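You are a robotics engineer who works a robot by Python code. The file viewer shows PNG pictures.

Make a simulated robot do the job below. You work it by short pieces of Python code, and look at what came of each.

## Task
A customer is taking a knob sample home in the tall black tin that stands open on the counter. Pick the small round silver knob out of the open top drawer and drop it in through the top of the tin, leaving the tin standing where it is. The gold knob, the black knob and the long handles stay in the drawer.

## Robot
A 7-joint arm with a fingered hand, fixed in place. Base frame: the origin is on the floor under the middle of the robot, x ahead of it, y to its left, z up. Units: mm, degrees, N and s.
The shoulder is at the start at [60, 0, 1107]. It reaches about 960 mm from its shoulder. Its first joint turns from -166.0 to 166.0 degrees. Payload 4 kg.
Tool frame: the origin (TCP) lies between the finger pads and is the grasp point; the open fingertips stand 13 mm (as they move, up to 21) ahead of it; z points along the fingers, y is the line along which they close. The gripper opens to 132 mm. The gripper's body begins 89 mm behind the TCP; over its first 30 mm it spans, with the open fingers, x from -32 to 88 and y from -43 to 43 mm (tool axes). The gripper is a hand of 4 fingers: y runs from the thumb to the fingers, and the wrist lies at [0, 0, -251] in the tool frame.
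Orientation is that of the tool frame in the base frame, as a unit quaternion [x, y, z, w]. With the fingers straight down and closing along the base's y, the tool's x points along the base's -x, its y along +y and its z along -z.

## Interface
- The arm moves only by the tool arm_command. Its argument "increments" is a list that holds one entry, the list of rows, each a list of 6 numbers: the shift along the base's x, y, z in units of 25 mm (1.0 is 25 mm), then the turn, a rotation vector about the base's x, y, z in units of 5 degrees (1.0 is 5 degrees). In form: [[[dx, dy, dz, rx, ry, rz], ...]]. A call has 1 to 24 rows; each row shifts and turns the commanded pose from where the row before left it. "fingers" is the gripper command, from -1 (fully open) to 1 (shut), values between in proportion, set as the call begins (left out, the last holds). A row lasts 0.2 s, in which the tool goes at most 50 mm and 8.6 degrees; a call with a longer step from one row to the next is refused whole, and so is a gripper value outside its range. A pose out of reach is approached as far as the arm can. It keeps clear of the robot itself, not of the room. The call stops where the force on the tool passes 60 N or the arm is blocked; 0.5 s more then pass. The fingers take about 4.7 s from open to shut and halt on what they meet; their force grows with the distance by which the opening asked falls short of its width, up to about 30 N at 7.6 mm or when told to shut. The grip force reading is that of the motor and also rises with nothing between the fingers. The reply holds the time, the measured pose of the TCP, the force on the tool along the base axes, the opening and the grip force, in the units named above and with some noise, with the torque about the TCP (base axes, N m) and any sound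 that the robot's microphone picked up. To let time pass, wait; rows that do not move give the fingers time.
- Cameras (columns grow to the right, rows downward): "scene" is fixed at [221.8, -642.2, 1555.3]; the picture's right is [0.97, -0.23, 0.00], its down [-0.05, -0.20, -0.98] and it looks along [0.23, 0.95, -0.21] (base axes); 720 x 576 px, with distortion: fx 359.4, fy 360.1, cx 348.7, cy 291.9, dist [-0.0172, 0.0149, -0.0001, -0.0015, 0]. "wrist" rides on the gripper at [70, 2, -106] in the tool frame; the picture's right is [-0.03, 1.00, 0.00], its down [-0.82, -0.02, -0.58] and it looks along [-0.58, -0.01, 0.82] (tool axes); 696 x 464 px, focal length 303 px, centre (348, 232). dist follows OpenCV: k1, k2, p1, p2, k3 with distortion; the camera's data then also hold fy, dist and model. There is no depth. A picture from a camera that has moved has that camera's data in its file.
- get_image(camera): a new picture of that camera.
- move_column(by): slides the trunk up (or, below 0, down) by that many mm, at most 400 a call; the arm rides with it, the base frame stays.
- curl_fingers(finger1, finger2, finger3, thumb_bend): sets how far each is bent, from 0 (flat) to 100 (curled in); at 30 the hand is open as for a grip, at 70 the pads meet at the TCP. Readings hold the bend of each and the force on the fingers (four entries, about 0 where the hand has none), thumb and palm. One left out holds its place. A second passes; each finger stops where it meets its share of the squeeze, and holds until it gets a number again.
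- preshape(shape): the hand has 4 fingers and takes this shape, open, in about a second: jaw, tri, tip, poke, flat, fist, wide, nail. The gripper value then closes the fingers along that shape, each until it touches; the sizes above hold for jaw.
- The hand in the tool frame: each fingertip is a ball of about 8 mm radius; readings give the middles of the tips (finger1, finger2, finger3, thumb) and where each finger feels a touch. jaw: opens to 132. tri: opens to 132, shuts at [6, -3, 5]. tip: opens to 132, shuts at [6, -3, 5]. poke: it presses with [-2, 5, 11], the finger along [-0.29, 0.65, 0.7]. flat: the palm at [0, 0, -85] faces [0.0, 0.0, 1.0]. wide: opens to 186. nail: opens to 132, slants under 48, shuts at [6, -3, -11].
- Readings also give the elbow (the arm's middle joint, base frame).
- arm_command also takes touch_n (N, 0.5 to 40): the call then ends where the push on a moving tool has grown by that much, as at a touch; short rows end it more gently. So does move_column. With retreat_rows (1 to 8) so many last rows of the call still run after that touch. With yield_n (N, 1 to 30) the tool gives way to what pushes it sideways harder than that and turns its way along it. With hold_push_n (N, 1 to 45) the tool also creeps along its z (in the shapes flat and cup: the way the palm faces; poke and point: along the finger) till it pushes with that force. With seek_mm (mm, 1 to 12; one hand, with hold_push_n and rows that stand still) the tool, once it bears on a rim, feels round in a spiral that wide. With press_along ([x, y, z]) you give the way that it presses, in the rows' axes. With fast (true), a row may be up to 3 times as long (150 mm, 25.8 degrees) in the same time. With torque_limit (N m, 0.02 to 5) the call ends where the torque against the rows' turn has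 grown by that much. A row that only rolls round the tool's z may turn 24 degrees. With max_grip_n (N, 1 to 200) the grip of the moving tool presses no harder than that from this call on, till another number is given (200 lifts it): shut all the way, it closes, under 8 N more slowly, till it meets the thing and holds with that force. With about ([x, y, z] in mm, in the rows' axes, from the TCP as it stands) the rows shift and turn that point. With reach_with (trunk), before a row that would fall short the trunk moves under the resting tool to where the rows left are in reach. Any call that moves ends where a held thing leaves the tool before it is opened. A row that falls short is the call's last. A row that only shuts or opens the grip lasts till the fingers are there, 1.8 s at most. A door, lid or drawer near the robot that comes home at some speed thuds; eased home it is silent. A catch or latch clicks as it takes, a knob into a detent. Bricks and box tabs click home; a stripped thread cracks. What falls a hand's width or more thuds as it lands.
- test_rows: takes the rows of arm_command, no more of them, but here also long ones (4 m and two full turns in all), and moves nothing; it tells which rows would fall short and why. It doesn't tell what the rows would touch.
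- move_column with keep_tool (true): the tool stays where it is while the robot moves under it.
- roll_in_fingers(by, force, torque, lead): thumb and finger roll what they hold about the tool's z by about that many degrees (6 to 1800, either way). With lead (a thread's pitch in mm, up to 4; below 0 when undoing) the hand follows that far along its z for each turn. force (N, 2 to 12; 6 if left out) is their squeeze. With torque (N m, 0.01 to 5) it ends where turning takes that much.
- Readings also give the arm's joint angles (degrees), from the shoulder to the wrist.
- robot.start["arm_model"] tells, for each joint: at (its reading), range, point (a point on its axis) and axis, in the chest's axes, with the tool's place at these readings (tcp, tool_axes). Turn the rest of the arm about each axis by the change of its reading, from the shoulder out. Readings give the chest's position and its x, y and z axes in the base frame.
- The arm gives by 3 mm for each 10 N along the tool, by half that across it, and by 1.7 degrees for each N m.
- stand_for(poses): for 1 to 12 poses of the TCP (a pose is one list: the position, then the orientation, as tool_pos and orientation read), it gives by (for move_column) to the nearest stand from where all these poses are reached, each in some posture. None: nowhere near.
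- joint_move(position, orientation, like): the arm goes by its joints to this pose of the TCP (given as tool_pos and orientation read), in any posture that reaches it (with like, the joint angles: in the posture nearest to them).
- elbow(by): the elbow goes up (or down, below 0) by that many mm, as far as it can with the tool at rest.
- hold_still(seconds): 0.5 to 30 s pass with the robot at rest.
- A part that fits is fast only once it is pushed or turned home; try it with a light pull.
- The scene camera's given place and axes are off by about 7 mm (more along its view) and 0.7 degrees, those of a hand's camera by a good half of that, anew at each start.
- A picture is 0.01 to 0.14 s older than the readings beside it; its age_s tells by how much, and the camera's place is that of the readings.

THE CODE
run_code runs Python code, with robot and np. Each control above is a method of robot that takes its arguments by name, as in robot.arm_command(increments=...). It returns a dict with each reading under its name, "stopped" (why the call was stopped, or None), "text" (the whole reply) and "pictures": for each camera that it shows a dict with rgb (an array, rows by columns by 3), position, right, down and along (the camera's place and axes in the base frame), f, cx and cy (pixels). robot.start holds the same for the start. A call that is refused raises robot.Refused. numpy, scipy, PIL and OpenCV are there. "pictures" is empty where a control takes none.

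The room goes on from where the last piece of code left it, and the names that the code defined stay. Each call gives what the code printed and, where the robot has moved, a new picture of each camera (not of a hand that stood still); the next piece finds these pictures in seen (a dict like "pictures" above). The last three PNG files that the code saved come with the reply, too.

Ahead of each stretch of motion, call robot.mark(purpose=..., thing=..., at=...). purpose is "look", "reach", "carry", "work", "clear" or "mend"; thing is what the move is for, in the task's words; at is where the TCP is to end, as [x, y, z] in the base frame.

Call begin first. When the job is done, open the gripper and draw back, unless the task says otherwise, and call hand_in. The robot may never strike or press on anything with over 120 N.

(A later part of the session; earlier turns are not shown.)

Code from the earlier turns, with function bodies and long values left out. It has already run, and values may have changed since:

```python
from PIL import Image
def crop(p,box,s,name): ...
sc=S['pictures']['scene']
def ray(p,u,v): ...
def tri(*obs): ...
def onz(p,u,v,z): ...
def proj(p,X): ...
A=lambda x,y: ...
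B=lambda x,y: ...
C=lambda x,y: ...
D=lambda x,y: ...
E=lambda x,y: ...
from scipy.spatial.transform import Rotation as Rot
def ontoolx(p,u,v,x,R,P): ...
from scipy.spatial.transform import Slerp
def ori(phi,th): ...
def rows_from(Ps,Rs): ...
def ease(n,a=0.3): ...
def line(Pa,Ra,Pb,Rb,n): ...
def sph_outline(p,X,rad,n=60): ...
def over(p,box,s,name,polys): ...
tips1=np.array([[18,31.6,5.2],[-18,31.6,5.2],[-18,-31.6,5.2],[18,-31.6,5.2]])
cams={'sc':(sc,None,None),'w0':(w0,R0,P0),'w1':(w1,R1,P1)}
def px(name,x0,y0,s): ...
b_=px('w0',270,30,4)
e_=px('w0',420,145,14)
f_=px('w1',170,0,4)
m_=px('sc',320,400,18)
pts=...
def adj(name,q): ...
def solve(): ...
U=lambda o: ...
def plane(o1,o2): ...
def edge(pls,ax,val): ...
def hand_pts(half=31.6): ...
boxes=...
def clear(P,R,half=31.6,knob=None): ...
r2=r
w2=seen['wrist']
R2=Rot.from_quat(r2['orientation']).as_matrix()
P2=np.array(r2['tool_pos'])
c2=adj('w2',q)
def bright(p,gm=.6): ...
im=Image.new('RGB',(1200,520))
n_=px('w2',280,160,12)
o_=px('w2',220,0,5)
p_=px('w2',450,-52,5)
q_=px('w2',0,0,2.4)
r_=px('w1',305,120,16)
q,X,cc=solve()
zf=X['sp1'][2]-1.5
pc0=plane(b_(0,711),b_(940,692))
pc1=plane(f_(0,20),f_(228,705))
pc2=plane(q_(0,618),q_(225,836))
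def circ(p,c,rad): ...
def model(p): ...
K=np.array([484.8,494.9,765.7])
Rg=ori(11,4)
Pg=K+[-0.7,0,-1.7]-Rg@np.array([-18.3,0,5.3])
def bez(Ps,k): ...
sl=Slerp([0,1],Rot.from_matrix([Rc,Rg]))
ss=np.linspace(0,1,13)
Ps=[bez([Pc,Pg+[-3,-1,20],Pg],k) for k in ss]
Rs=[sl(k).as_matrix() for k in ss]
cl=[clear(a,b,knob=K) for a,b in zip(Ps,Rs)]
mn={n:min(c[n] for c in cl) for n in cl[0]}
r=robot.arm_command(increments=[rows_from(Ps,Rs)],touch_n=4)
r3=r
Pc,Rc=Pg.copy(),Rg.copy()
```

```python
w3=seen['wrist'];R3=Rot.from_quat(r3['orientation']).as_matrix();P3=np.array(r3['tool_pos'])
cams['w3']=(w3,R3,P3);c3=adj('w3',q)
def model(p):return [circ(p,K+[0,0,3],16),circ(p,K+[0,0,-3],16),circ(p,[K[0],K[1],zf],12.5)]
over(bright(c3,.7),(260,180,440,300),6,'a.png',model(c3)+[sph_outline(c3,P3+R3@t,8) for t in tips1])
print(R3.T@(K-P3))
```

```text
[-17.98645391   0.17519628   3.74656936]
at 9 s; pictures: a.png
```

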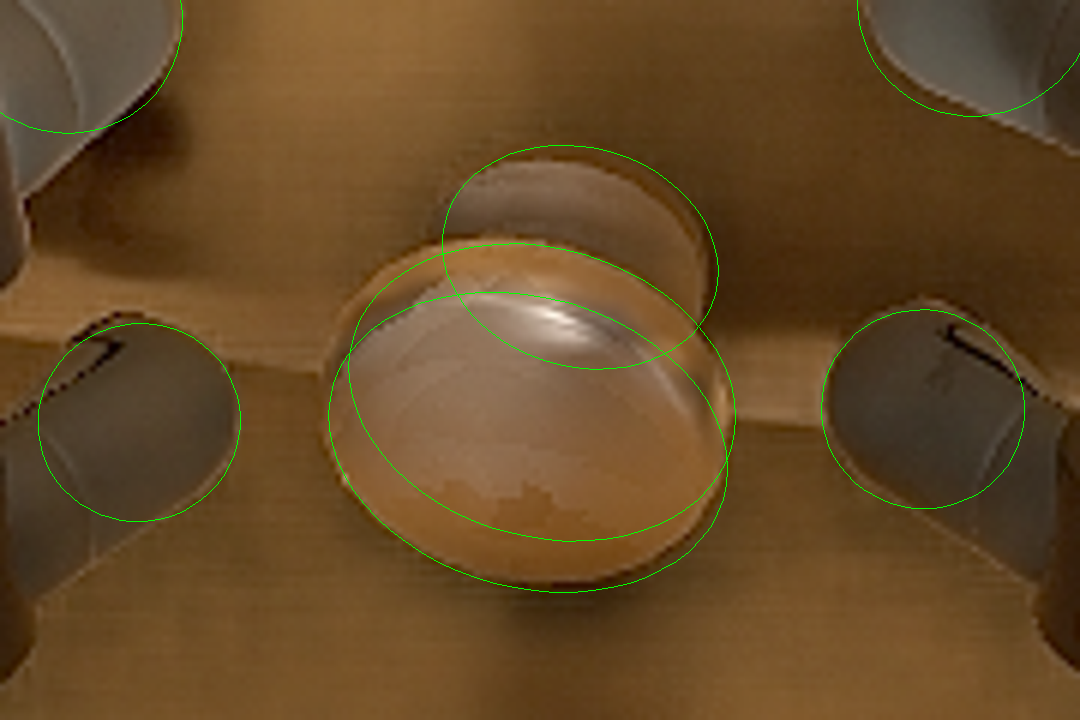

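```python
r=robot.arm_command(increments=[[[0]*6]*4],fingers=1,max_grip_n=10)
print(r['text'])
```

```text
t: 14.9
tool_pos: [484.4, 476.5, 768.3]
orientation: [0.705, -0.701, 0.044, -0.092]
force: [-0.1, -0.9, -0.3]
mean force: [0.01, -0.21, 0.08]
ft_torque: [0.02, 0.0, -0.02]
gripper_width: 11.8
grip_force: 2.8
shape: jaw
bend: [71.0, 61.0, 61.0, 69.0]
finger forces: [0.1, 2.1, 2.0, 0.0, 0.0, 0.0]
fingertips: [[18.1, 4.2, 4.9], [-18.0, 23.1, 4.5], [-18.2, -23.4, 4.7], [19.1, -8.1, 5.2]]
touch: [-, [-19.9, 17.4, 6.5], [-19.4, -17.3, 6.4], -]
joint angles: [-34.0, 67.5, 29.4, 75.3, -53.0, 41.2, -95.3]
elbow: [342.2, 214.4, 1218.8]
joints allow a turn about the tool's z of: [330.0, -80.0]
trunk travel left (down, up): [-552.0, 38.0]
chest position: [1.6, 0.1, 1106.3]
chest axes: [[1.0, -0.0002, -0.0002], [0.0002, 1.0, -0.0001], [0.0002, 0.0001, 1.0]]
at 15 s; pictures: scene, wrist
```

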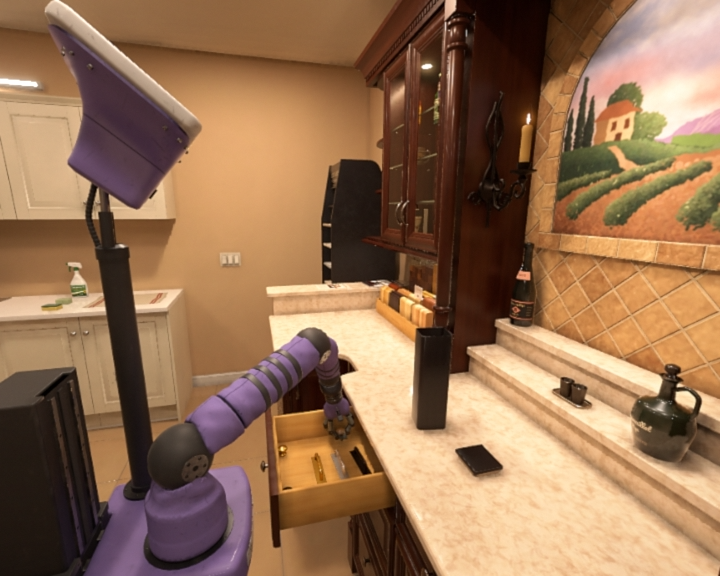

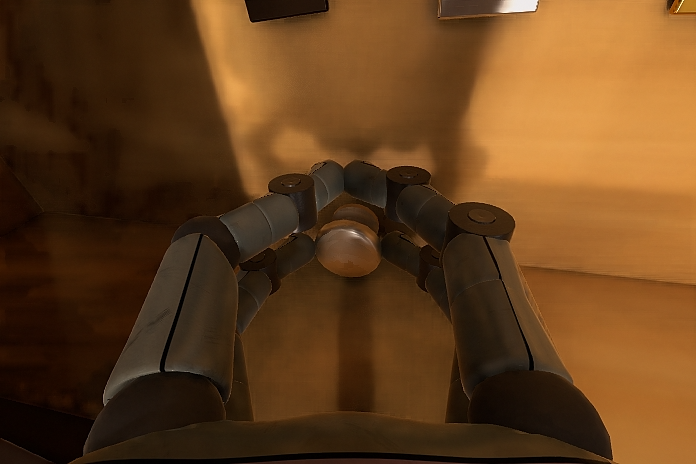

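```python
w4=seen['wrist'];r4=r
crop(bright(w4,.6),(270,150,430,300),7,'a.png')
crop(bright(seen['scene'],.7),(310,400,370,455),16,'b.png')
im=Image.new('RGB',(1400,520))
im.paste(Image.fromarray(bright(w3)['rgb']).crop((220,0,500,50)).resize((1400,250),Image.BICUBIC),(0,0))
im.paste(Image.fromarray(w3['rgb']).crop((416,0,696,50)).resize((1400,250),Image.BICUBIC),(0,260));im.save('c.png')
```

```text
at 15 s; pictures: a.png, b.png, c.png
```

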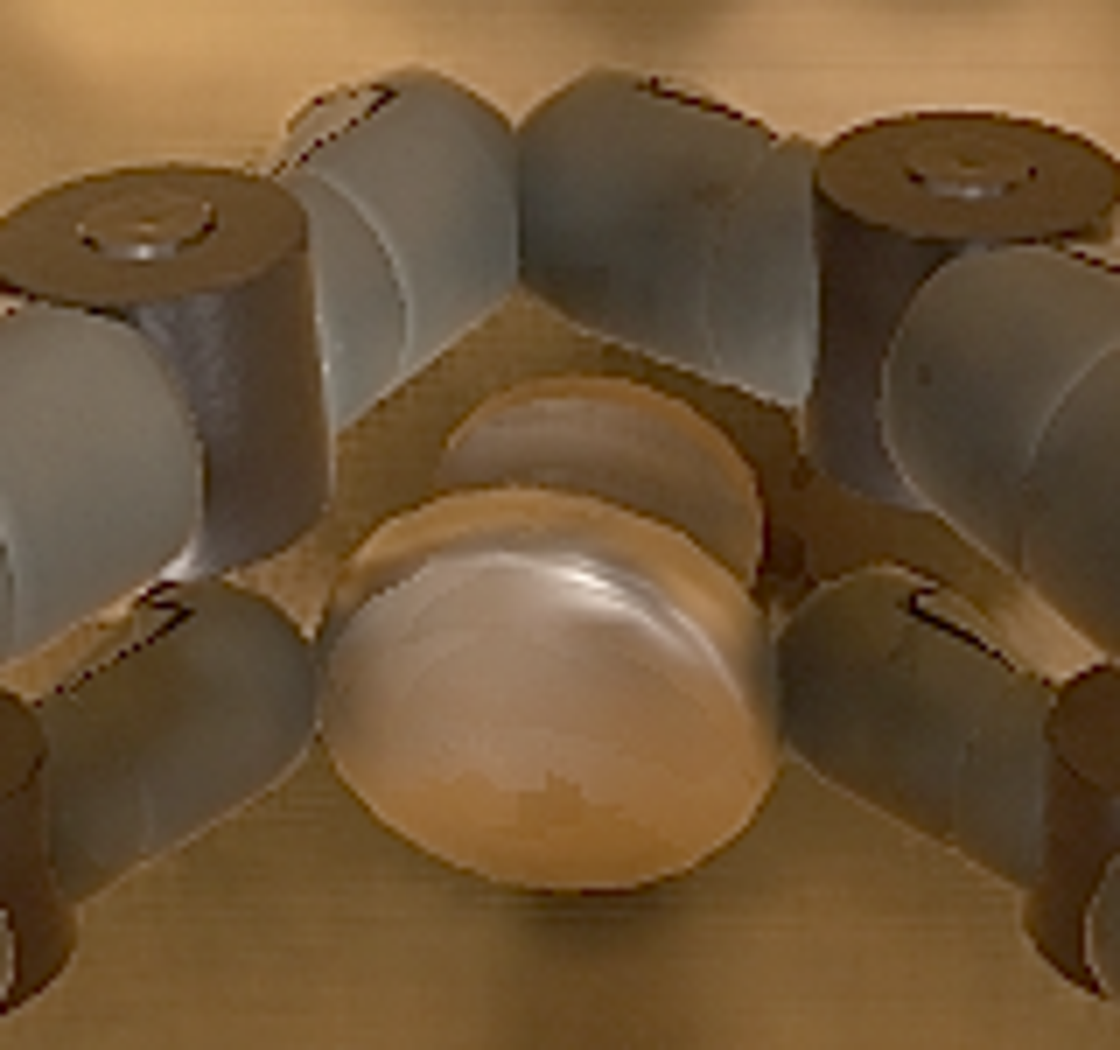

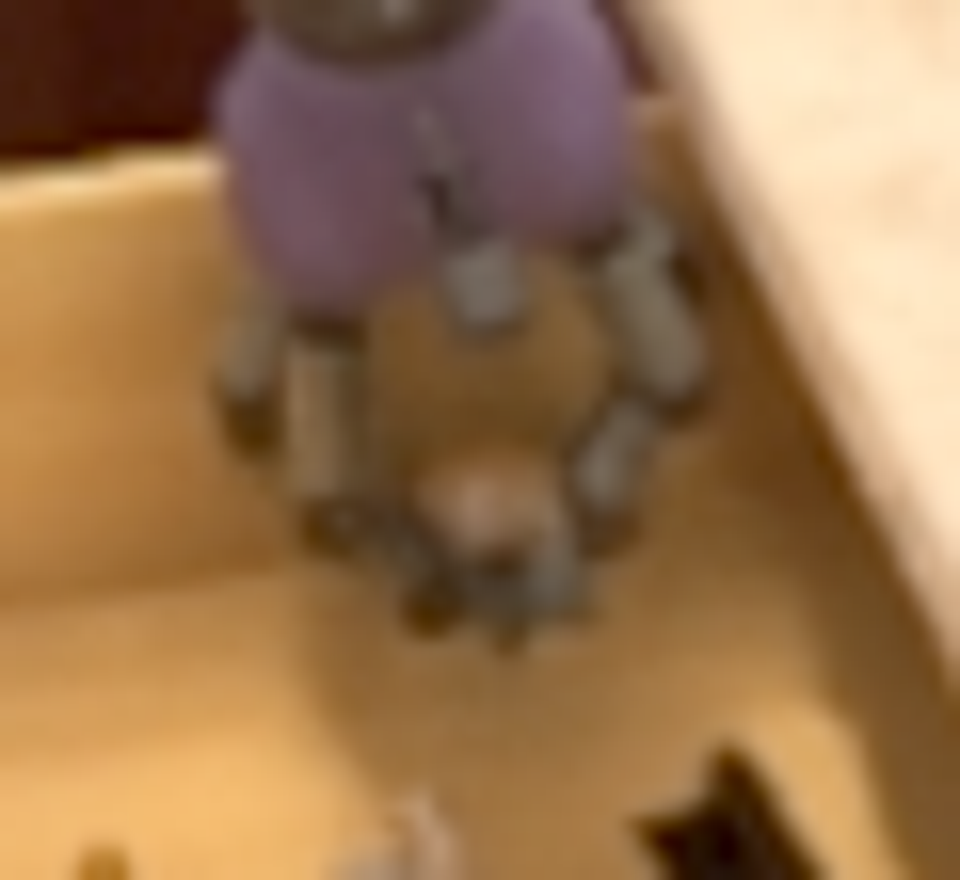

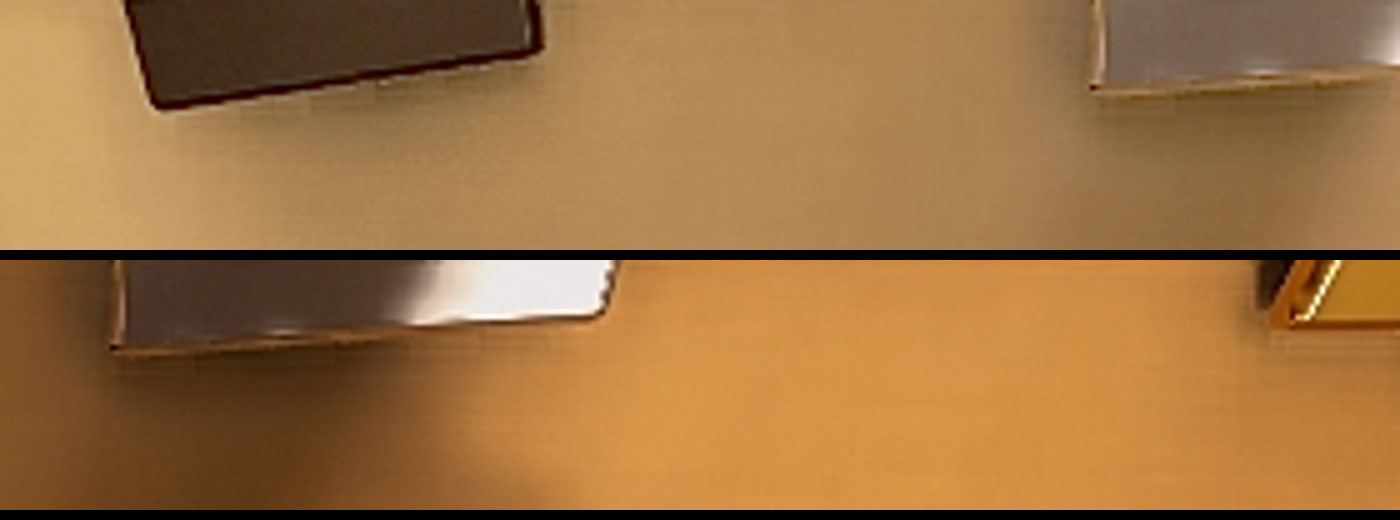

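```python
kt=np.array([-18.2,0,4.])
T=np.mean([X[n] for n in('t1','t2','t3','t4')],0);print(T)
Pl=Pc+[-58,-14,110]
ss=ease(11,.4)
PsL=[bez([Pc,Pc+[-4,-4,18],Pc+[-44,-10,45],Pl],k) for k in ss];RsL=[Rc]*len(PsL)
cl=[clear(a,b,23.3) for a,b in zip(PsL,RsL)];print({n:min(c[n] for c in cl) for n in cl[0]})
rowsL=rows_from(PsL,RsL);print((np.array(rowsL)[:,:3]*25).round(1))
for ph,th in((24,6),(27,7),(30,8),(33,8),(36,8)):
    Rd=ori(ph,th);Pd=T+[0,0,34]-Rd@kt
    way=[Pc,Pl,np.array([430,400,1150]),Pd+[-90,20,40],Pd+[-15,0,30],Pd]
    print(ph,robot.test_rows(increments=[rows_from(way,[Rc,Rc,ori(22,6),Rd,Rd,Rd])])['text'])
```

```text
[ 706.26846879  253.3249106  1212.9848163 ]
{'counter': 11.8, 'rail': 18.1, 'wall': 6.9, 'floor': 5.4, 'handles': 39.7}
[[ -0.2  -0.2   0.9]
 [ -1.1  -0.6   2.9]
 [ -2.9  -1.1   5.2]
 [ -5.9  -1.7   8.3]
 [ -9.7  -2.2  12.6]
 [-11.   -2.3  15.5]
 [-11.1  -2.2  19. ]
 [ -8.   -1.7  18. ]
 [ -4.9  -1.1  14.6]
 [ -2.5  -0.6   9.5]
 [ -0.7  -0.2   3.3]]
24 every row is in reach
fingertips at the last pose, as now bent (base frame): [[704.0, 218.0, 1241.0], [686.0, 254.0, 1237.0], [729.0, 254.0, 1256.0], [715.0, 218.0, 1246.0]]
27 every row is in reach
fingertips at the last pose, as now bent (base frame): [[704.0, 218.0, 1241.0], [687.0, 254.0, 1236.0], [728.0, 254.0, 1258.0], [715.0, 218.0, 1246.0]]
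30 every row is in reach
fingertips at the last pose, as now bent (base frame): [[705.0, 218.0, 1240.0], [687.0, 254.0, 1235.0], [728.0, 254.0, 1259.0], [716.0, 218.0, 1247.0]]
33 every row is in reach
fingertips at the last pose, as now bent (base frame): [[705.0, 218.0, 1240.0], [688.0, 254.0, 1234.0], [727.0, 254.0, 1260.0], [716.0, 218.0, 1248.0]]
36 every row is in reach
fingertips at the last pose, as now bent (base frame): [[705.0, 218.0, 1241.0], [689.0, 254.0, 1233.0], [727.0, 254.0, 1261.0], [716.0, 218.0, 1248.0]]
at 18 s; pictures: scene, wrist
```

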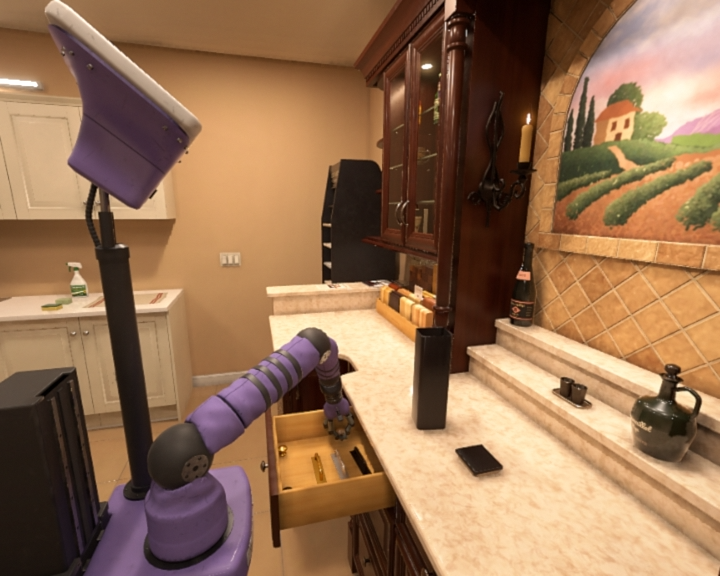

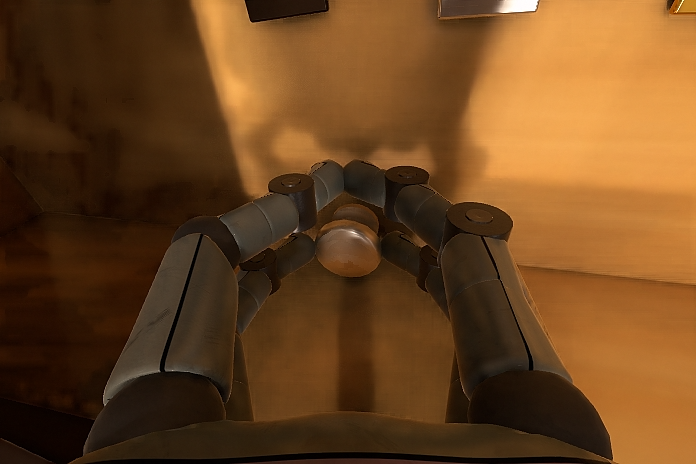

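```python
Rd=ori(28,7);Pd=T+[0,0,32]-Rd@kt
robot.mark(purpose="carry",thing="small round silver knob",at=[float(v) for v in Pd.round()])
r=robot.arm_command(increments=[rowsL],max_grip_n=18)
print(r['text']);r5=r;Pc=Pl.copy()
```

```text
t: 20.5
tool_pos: [427.4, 460.7, 879.7]
orientation: [0.705, -0.701, 0.044, -0.092]
force: [-0.2, 0.5, -0.5]
ft_torque: [-0.01, 0.02, -0.03]
gripper_width: 11.8
grip_force: 3.4
shape: jaw
bend: [71.0, 61.0, 61.0, 69.0]
finger forces: [0.0, 1.9, 1.9, 0.1, 0.1, 0.0]
fingertips: [[18.1, 4.2, 4.9], [-18.0, 23.1, 4.5], [-18.2, -23.4, 4.7], [19.1, -8.1, 5.2]]
touch: [-, [-20.0, 16.1, 6.0], [-20.1, -16.9, 5.9], -]
joint angles: [-32.6, 50.7, 33.4, 90.5, -48.8, 44.3, -91.2]
elbow: [307.1, 182.4, 1316.8]
joints allow a turn about the tool's z of: [340.0, -90.0]
trunk travel left (down, up): [-552.0, 38.0]
chest position: [1.6, 0.2, 1106.3]
chest axes: [[1.0, -0.0002, -0.0002], [0.0002, 1.0, -0.0002], [0.0002, 0.0002, 1.0]]
at 21 s; pictures: scene, wrist
```

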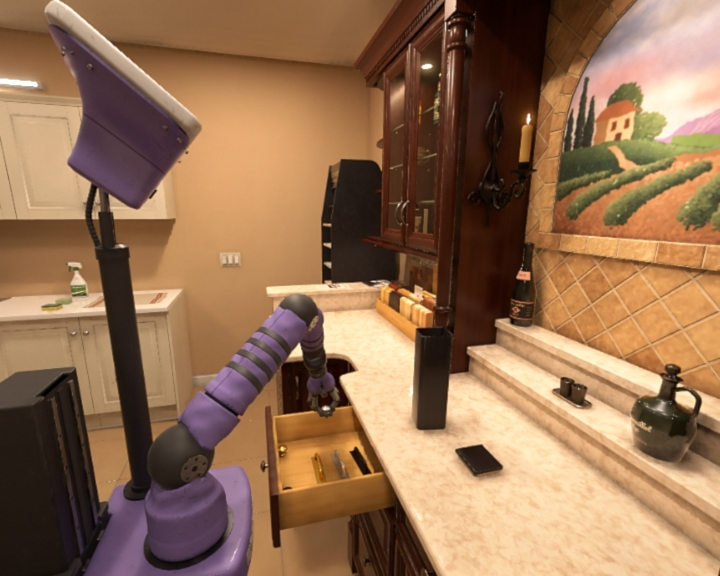

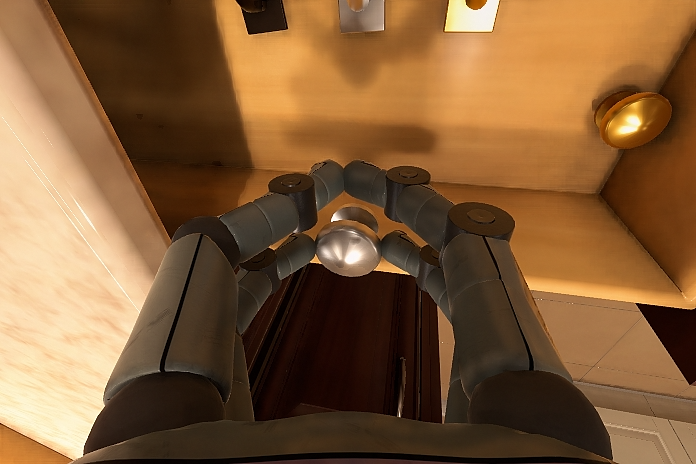

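```python
boxes['tin']=([650,202,920],[764,303,1216])
Ph=Pd+[-8,2,32]
ctrl=[Pc,np.array([425,440,1180.]),np.array([560,275,1370.]),Ph]
kk=np.linspace(0,1,400);C_=np.array([bez(ctrl,k) for k in kk]);L_=np.r_[0,np.cumsum(np.linalg.norm(np.diff(C_,axis=0),axis=1))]
ss=ease(24,.33);sl=Slerp([0,1],Rot.from_matrix([Rc,Rd]))
Ps=[bez(ctrl,np.interp(s*L_[-1],L_,kk)) for s in ss];Rs=[sl(min(1,s)).as_matrix() for s in ss]
cl=[clear(a,b,23.3) for a,b in zip(Ps,Rs)];mn={n:min(c[n] for c in cl) for n in cl[0]};print(mn,L_[-1])
rows=rows_from(Ps,Rs)
t=robot.test_rows(increments=[rows])['text'];print(t)
assert 'every row is in reach' in t and min(mn.values())>20
r=robot.arm_command(increments=[rows]);print(r['text']);r6=r;Pc,Rc=Ph.copy(),Rd.copy()
```

```text
{'counter': 39.4, 'rail': 69.2, 'wall': 29.7, 'floor': 115.4, 'handles': 89.4, 'tin': 37.7} 632.6889593060946
every row is in reach
fingertips at the last pose, as now bent (base frame): [[696.0, 220.0, 1271.0], [678.0, 256.0, 1266.0], [720.0, 256.0, 1288.0], [707.0, 220.0, 1278.0]]
t: 28.6
tool_pos: [694.0, 232.1, 1280.2]
orientation: [0.692, -0.679, 0.135, -0.205]
force: [0.0, 0.0, 0.2]
ft_torque: [-0.01, -0.03, -0.05]
gripper_width: 11.7
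grip_force: 2.9
shape: jaw
bend: [71.0, 61.0, 61.0, 69.0]
finger forces: [0.1, 2.1, 1.7, 0.1, 0.0, 0.0]
fingertips: [[18.1, 4.2, 4.9], [-18.0, 23.1, 4.5], [-18.2, -23.4, 4.7], [18.1, -8.2, 4.2]]
touch: [-, [-20.3, 17.3, 6.1], [-20.3, -17.0, 6.2], -]
joint angles: [-6.2, 39.3, 43.1, 40.9, -37.1, 79.8, -147.9]
elbow: [311.4, 51.4, 1374.4]
joints allow a turn about the tool's z of: [330.0, -20.0]
trunk travel left (down, up): [-552.0, 38.0]
chest position: [1.1, -0.0, 1106.6]
chest axes: [[1.0, -0.0048, 0.0001], [0.0048, 1.0, 0.0001], [-0.0001, -0.0001, 1.0]]
at 29 s; pictures: scene, wrist
```

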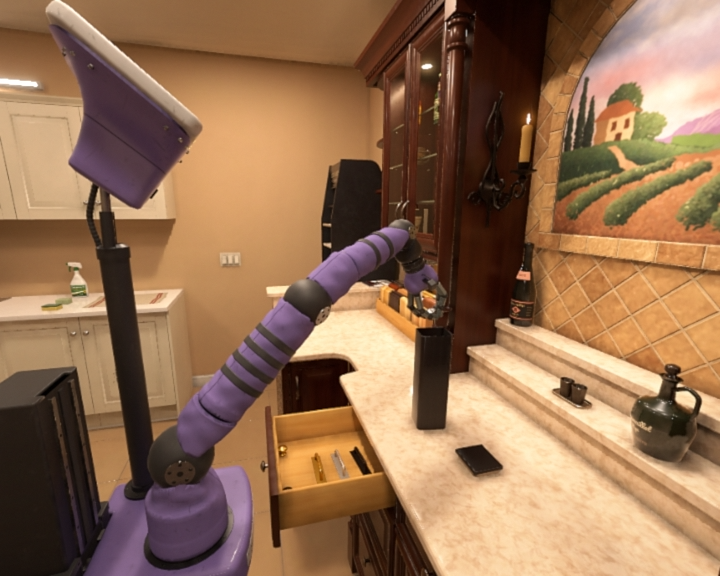

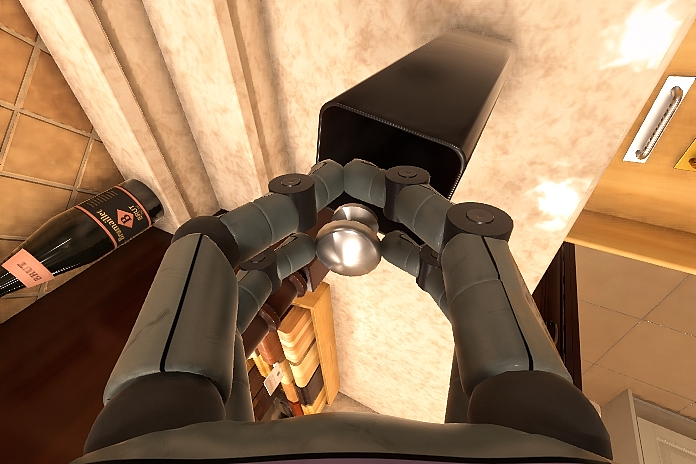

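```python
w6=seen['wrist'];R6=Rot.from_quat(r6['orientation']).as_matrix();P6=np.array(r6['tool_pos'])
cams['w6']=(w6,R6,P6);c6=adj('w6',q)
kn=P6+R6@kt;print('knob',kn,'meas-cmd',P6-Pc)
over(bright(c6,.7),(290,70,500,290),5,'a.png',[[proj(c6,X[n]) for n in('t1','t2','t3','t4','t1')],circ(c6,[kn[0],kn[1],1213],16)])
s6=dict(cc['sc']);s6['rgb']=seen['scene']['rgb']
over(bright(s6,.7),(395,260,470,360),10,'b.png',[[proj(s6,X[n]) for n in('t1','t2','t3','t4','t1')],sph_outline(s6,kn,16)])
```

```text
knob [ 695.1032104   250.60925627 1278.34787708] meas-cmd [-3.32244217 -4.69980819  1.43596639]
at 29 s; pictures: a.png, b.png
```

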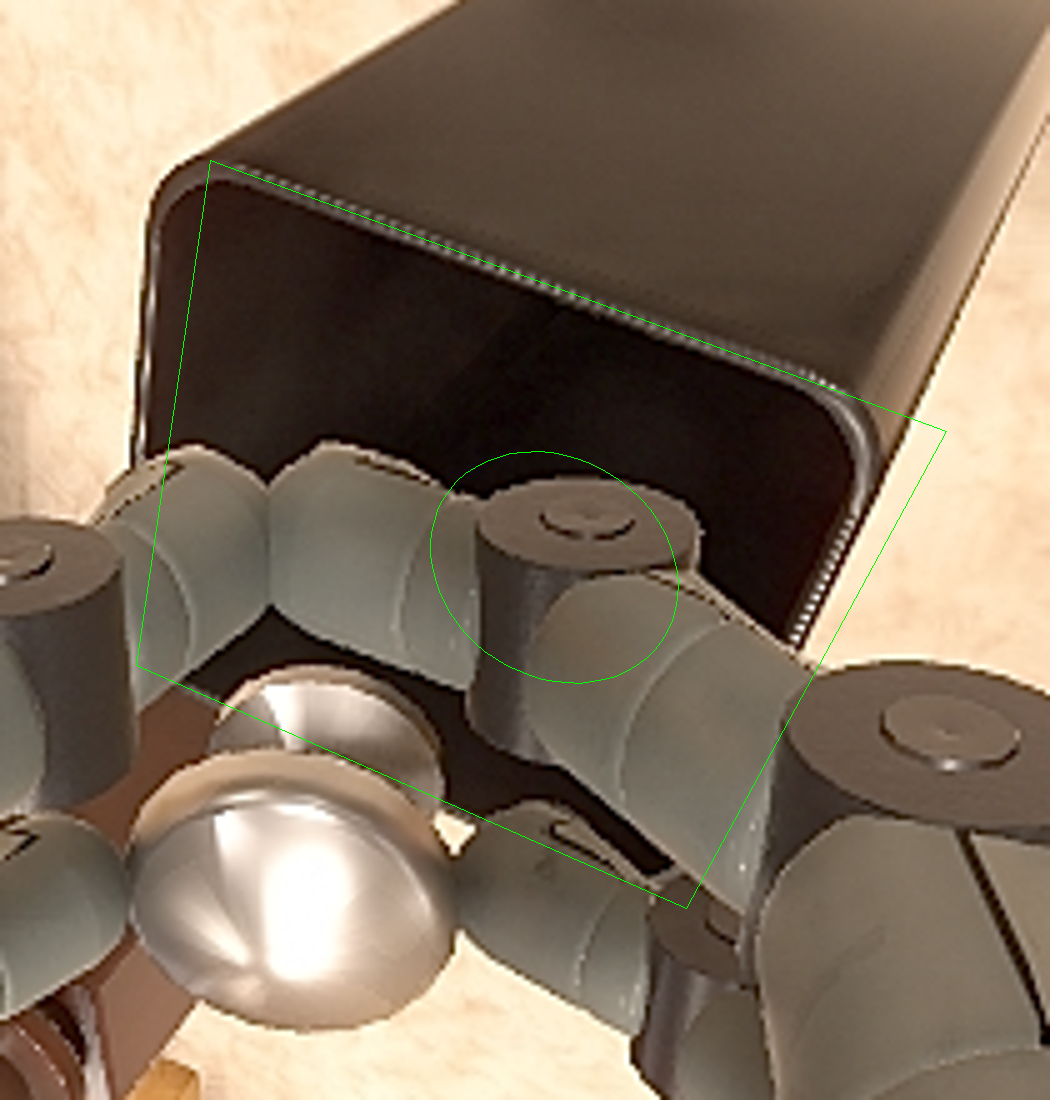

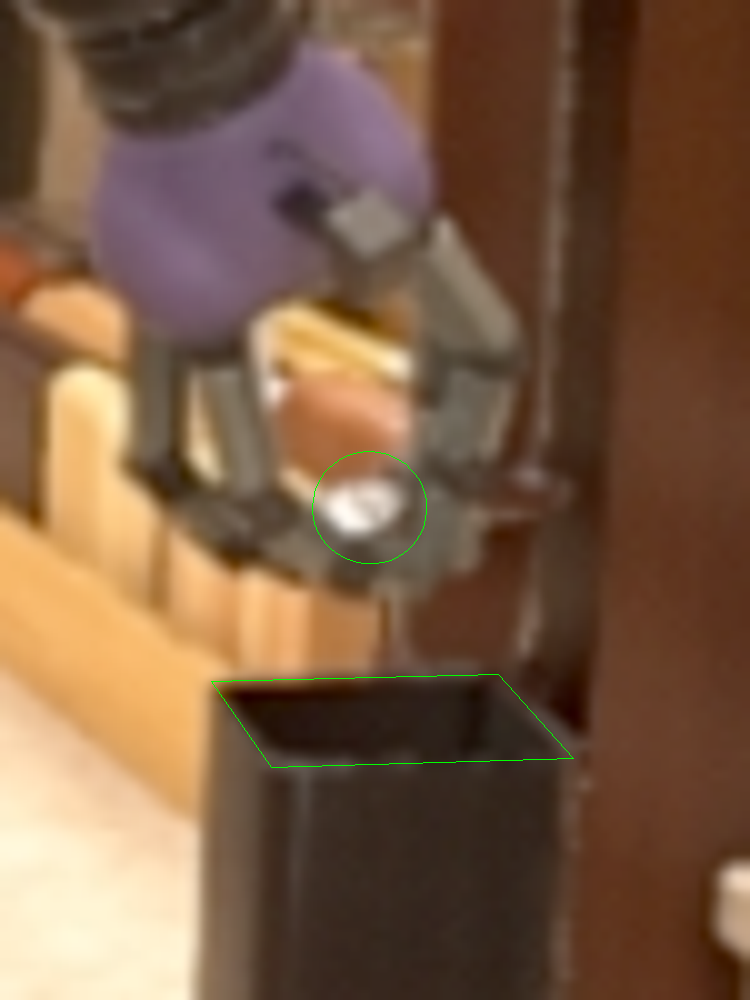

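```python
d=np.array([708,251.5,1241])-kn
r=robot.arm_command(increments=[line(Pc,Rc,Pc+d,Rc,5)]);print(r['text']);r7=r;Pc=Pc+d
R7=Rot.from_quat(r['orientation']).as_matrix();P7=np.array(r['tool_pos']);print(P7+R7@kt)
```

```text
t: 32.9
tool_pos: [711.3, 239.6, 1241.2]
orientation: [0.694, -0.677, 0.135, -0.205]
force: [0.1, 0.2, -0.6]
ft_torque: [-0.02, -0.03, 0.01]
gripper_width: 11.9
grip_force: 3.0
shape: jaw
bend: [71.0, 61.0, 61.0, 69.0]
finger forces: [0.1, 2.0, 1.9, 0.0, 0.0, 0.1]
fingertips: [[17.6, 5.8, 6.0], [-18.0, 23.1, 4.5], [-18.2, -23.4, 4.7], [18.1, -8.2, 4.2]]
touch: [-, [-19.8, 16.8, 6.4], [-19.9, -17.5, 6.6], -]
joint angles: [-5.0, 40.9, 42.4, 45.5, -37.3, 74.3, -146.7]
elbow: [321.4, 50.5, 1367.3]
joints allow a turn about the tool's z of: [340.0, -30.0]
trunk travel left (down, up): [-552.0, 38.0]
chest position: [1.6, 0.1, 1106.6]
chest axes: [[1.0, -0.0002, -0.0002], [0.0002, 1.0, -0.0001], [0.0002, 0.0001, 1.0]]
[ 712.30223712  258.11249301 1239.32300155]
at 33 s; pictures: scene, wrist
```

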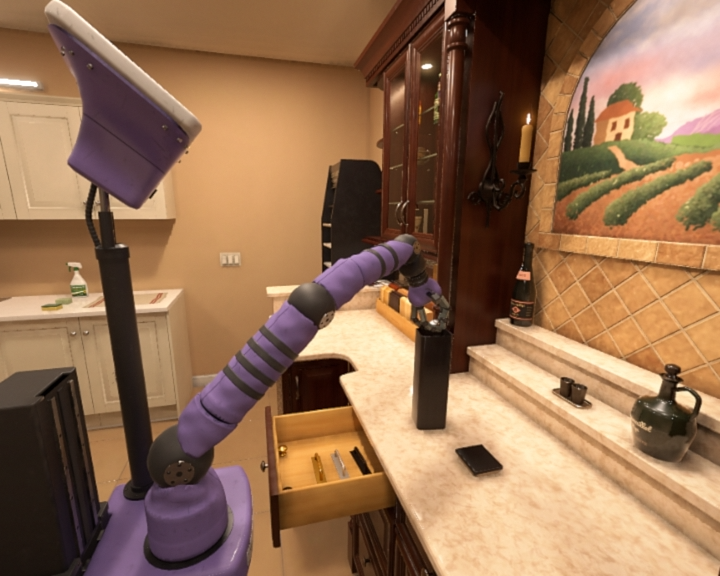

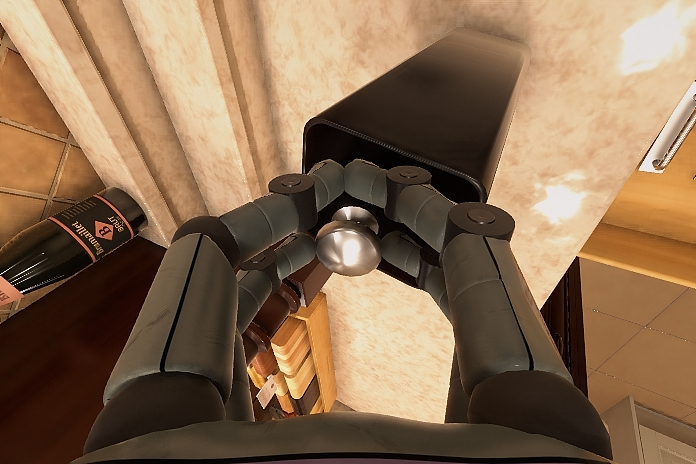

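```python
w7=seen['wrist'];cams['w7']=(w7,R7,P7);c7=adj('w7',q);kn=P7+R7@kt
over(bright(c7,.7),(280,90,510,310),5,'a.png',[[proj(c7,X[n]+[6,-2,0]) for n in('t1','t2','t3','t4','t1')],circ(c7,[kn[0],kn[1],1213],16)])
H=hand_pts(35);W=P7+H[:,:3]@R7.T;i=np.argsort(W[:,2]-H[:,3])[:12];print(np.c_[W[i,:2],W[i,2]-H[i,3]].round())
```

```text
[[ 684.  222. 1211.]
 [ 681.  222. 1212.]
 [ 682.  258. 1214.]
 [ 678.  222. 1214.]
 [ 675.  221. 1215.]
 [ 679.  258. 1216.]
 [ 672.  221. 1217.]
 [ 676.  257. 1217.]
 [ 673.  257. 1219.]
 [ 669.  221. 1219.]
 [ 670.  257. 1220.]
 [ 666.  220. 1220.]]
at 33 s; pictures: a.png
```

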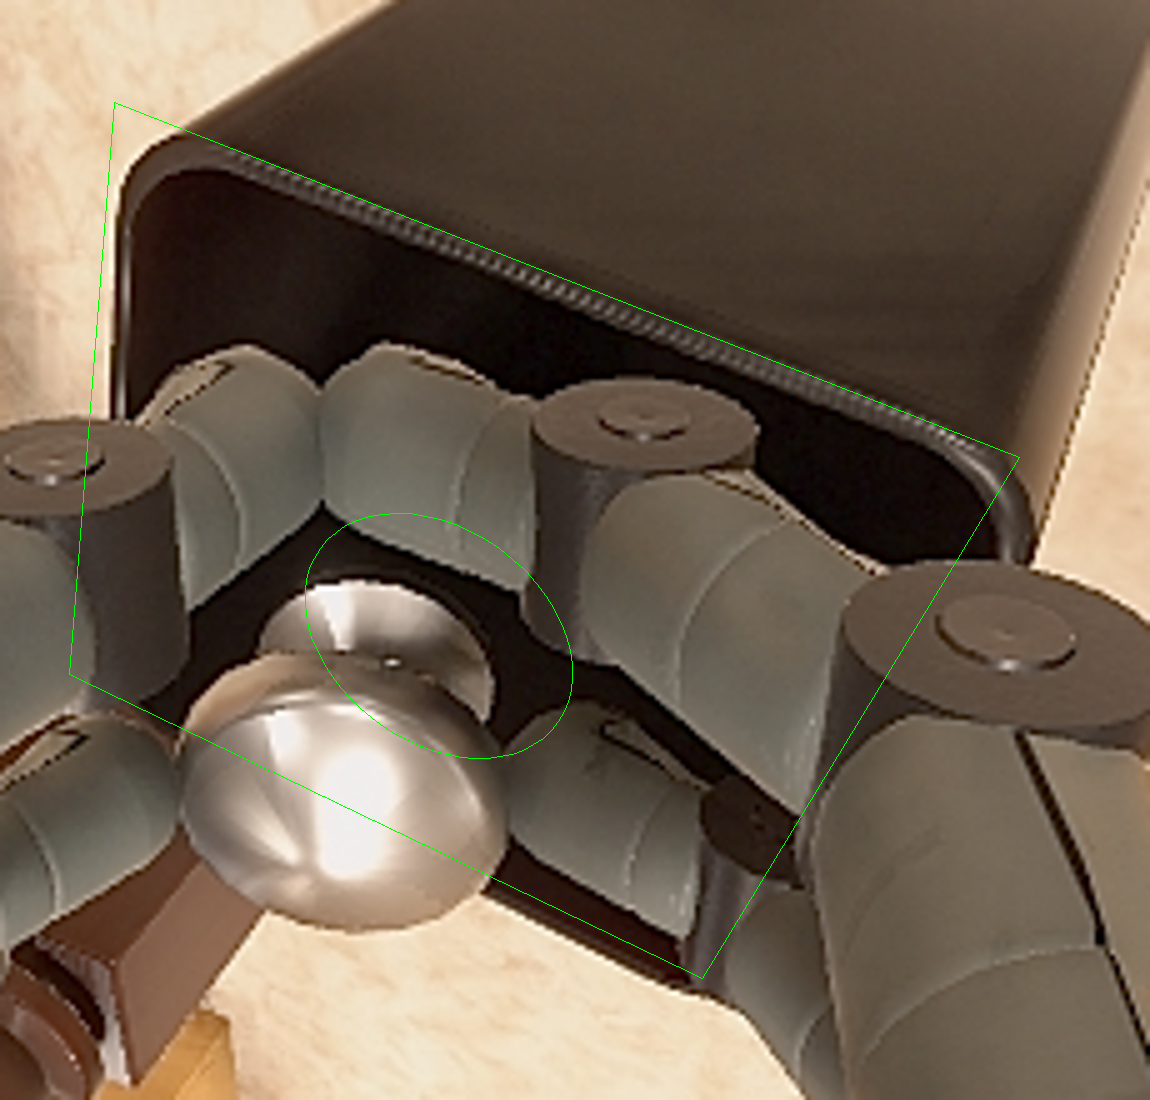

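```python
robot.mark(purpose="clear",thing="small round silver knob",at=[520.,250.,1340.])
rows=[[-0.3/25,0,1.0/25,0,0,0]]*9
r=robot.arm_command(increments=[rows],fingers=0.18);print(r['text']);Pc=Pc+np.sum(rows,0)[:3]*25
```

```text
t: 35.2
tool_pos: [707.8, 238.1, 1250.7]
orientation: [0.694, -0.677, 0.135, -0.205]
force: [0.0, 0.4, 0.6]
ft_torque: [0.04, -0.04, 0.04]
gripper_width: 53.2
grip_force: 0.1
shape: jaw
bend: [54.0, 54.0, 54.0, 54.0]
finger forces: [0.0, 0.0, 0.0, 0.0, 0.0, 0.0]
fingertips: [[17.5, 34.4, 5.8], [-17.9, 33.9, 6.1], [-18.0, -34.5, 5.7], [17.8, -36.2, 6.2]]
joint angles: [-5.4, 40.7, 42.4, 43.9, -37.1, 75.7, -147.2]
elbow: [322.1, 52.1, 1365.5]
joints allow a turn about the tool's z of: [340.0, -30.0]
trunk travel left (down, up): [-552.0, 38.0]
chest position: [1.5, -0.0, 1106.6]
chest axes: [[1.0, -0.0001, -0.0001], [0.0001, 1.0, 0.0], [0.0001, 0.0, 1.0]]
heard: thud
at 35 s; pictures: scene, wrist
```

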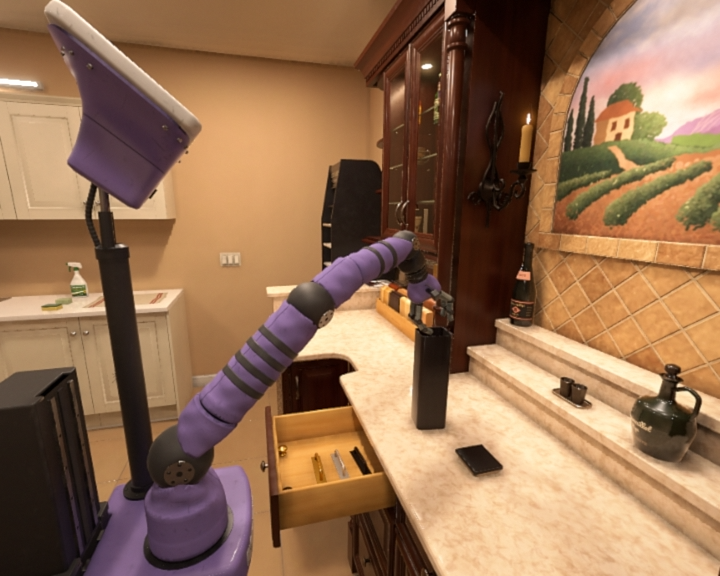

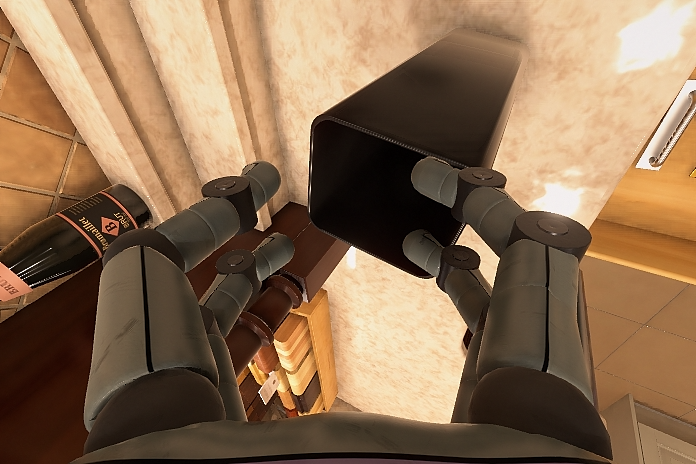

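```python
Pe=np.array([520,250,1340.])
ss=ease(14,.3)
Ps=[bez([Pc,Pc+[-35,0,85],Pe],k) for k in ss]
rows=rows_from(Ps,[Rc]*len(Ps))
t=robot.test_rows(increments=[rows])['text'];print(t)
assert 'every row is in reach' in t
r=robot.arm_command(increments=[rows],fingers=-1);print(r['text'])
se=r['pictures']['scene']
im=Image.new('RGB',(1200,2*900//2*1))
im=Image.new('RGB',(1500,650))
for i,p in enumerate((sc,se)): im.paste(Image.fromarray(p['rgb']).crop((250,300,550,560)).resize((750,650),Image.BICUBIC),(750*i,0))
im.save('a.png')
df=np.abs(se['rgb'].astype(int)-sc['rgb'].astype(int)).max(2)
Image.fromarray(np.clip(df*3,0,255).astype(np.uint8)).save('b.png')
```

```text
every row is in reach
fingertips at the last pose, as now bent (base frame): [[493.0, 233.0, 1317.0], [492.0, 269.0, 1321.0], [551.0, 269.0, 1354.0], [555.0, 233.0, 1350.0]]
t: 38.5
tool_pos: [519.4, 249.4, 1340.7]
orientation: [0.694, -0.677, 0.135, -0.205]
force: [-0.3, 0.4, -0.8]
ft_torque: [0.04, 0.01, 0.0]
gripper_width: 130.5
grip_force: 0.0
shape: jaw
bend: [30.0, 30.0, 30.0, 30.0]
finger forces: [0.0, 0.1, 0.0, 0.1, 0.0, 0.1]
fingertips: [[17.6, 74.2, 4.5], [-18.4, 74.2, 4.8], [-18.6, -74.0, 4.8], [17.7, -75.0, 5.1]]
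joint angles: [4.6, 11.2, 47.7, 71.6, -22.1, 75.6, -140.0]
elbow: [160.1, 21.1, 1466.5]
joints allow a turn about the tool's z of: [320.0, -50.0]
trunk travel left (down, up): [-552.0, 38.0]
chest position: [1.5, 0.1, 1106.6]
chest axes: [[1.0, -0.0002, -0.0002], [0.0002, 1.0, -0.0001], [0.0002, 0.0001, 1.0]]
Traceback (most recent call last):
  File "code26", line 9, in <module>
    se=r['pictures']['scene']
       ~~~~~~~~~~~~~^^^^^^^^^
KeyError: 'scene'
at 38 s; pictures: scene, wrist
```

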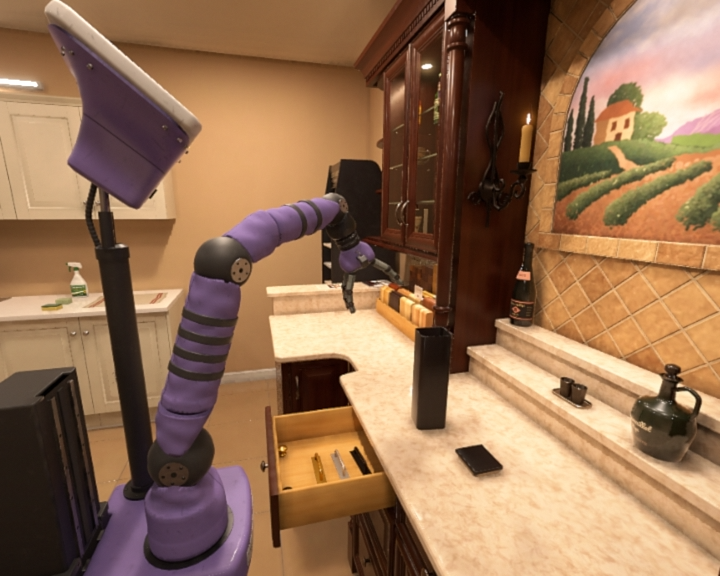

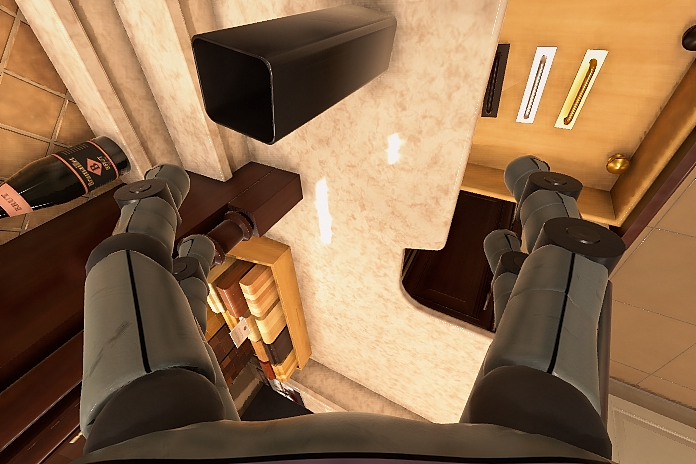

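```python
se=seen['scene']
im=Image.new('RGB',(1500,650))
for i,p in enumerate((sc,se)): im.paste(Image.fromarray(p['rgb']).crop((250,300,550,560)).resize((750,650),Image.BICUBIC),(750*i,0))
im.save('a.png')
df=np.abs(se['rgb'].astype(int)-sc['rgb'].astype(int)).max(2)
Image.fromarray(np.clip(df*3,0,255).astype(np.uint8)).resize((1080,864)).save('b.png')
```

```text
at 38 s; pictures: a.png, b.png
```

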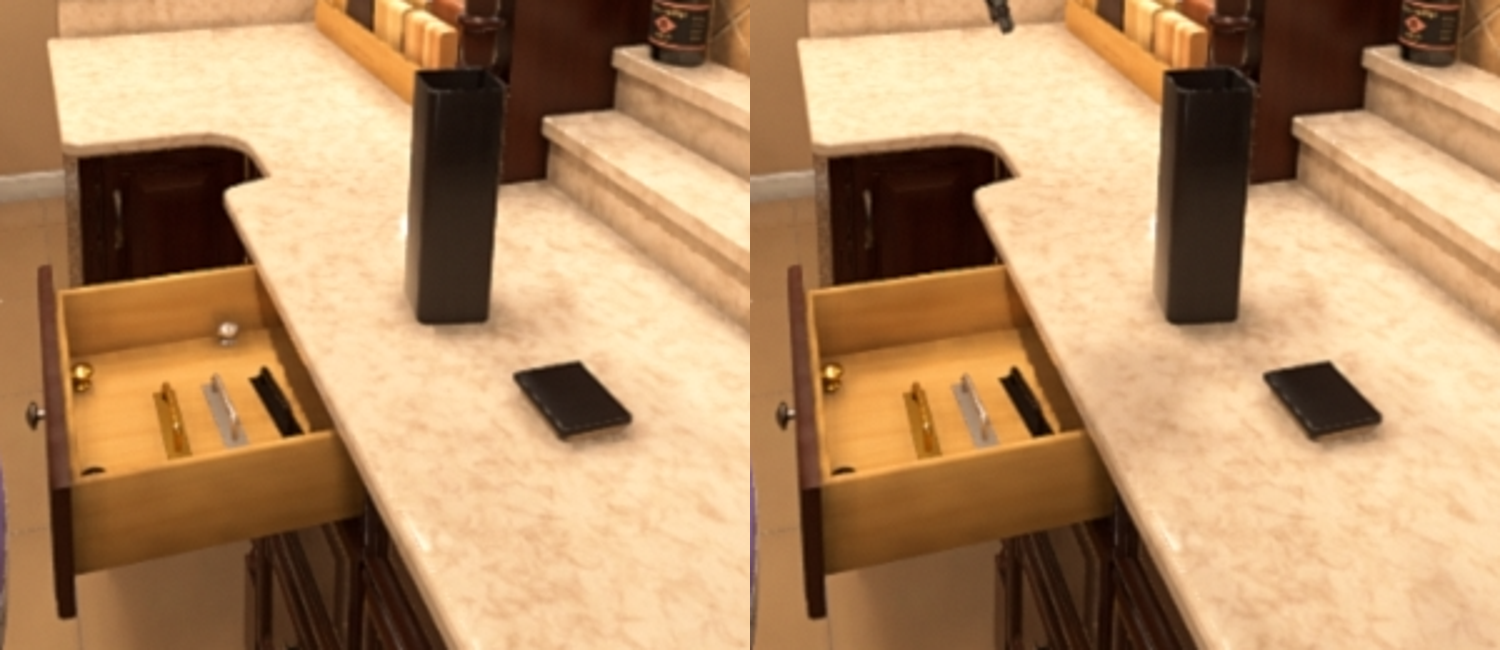

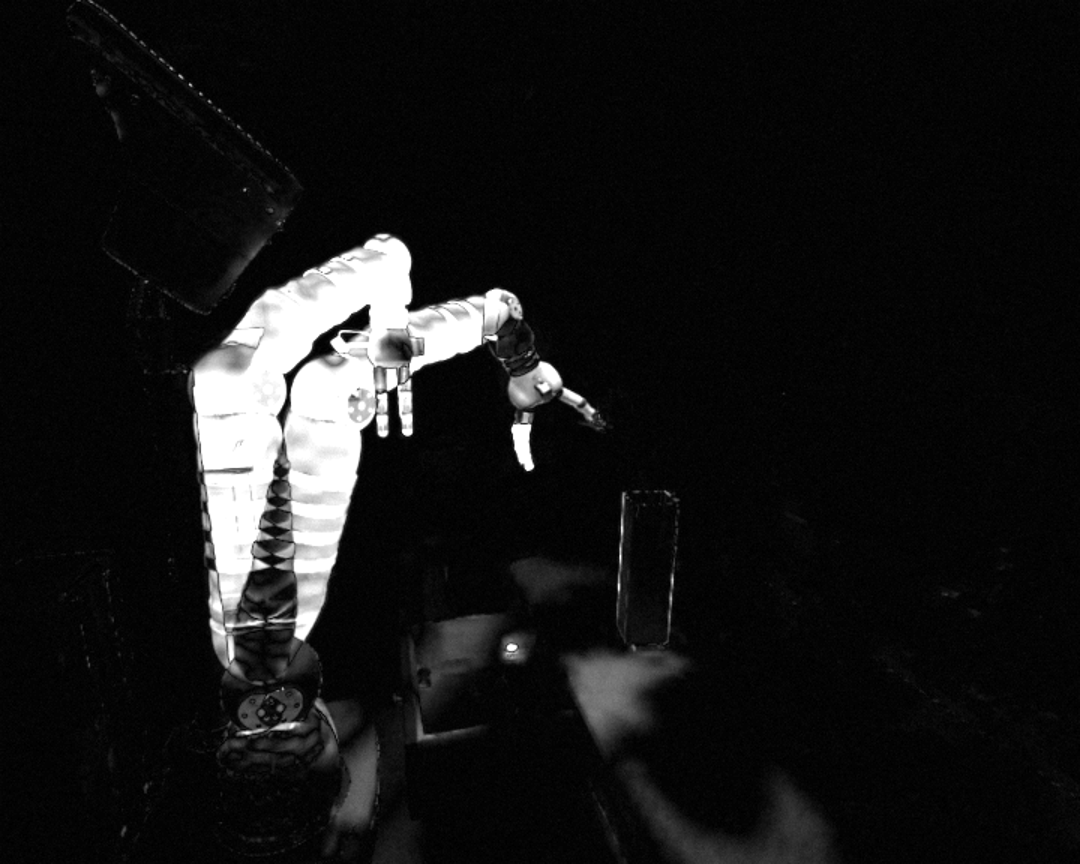

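Request:
hand_in()

```text
Handed in.
```

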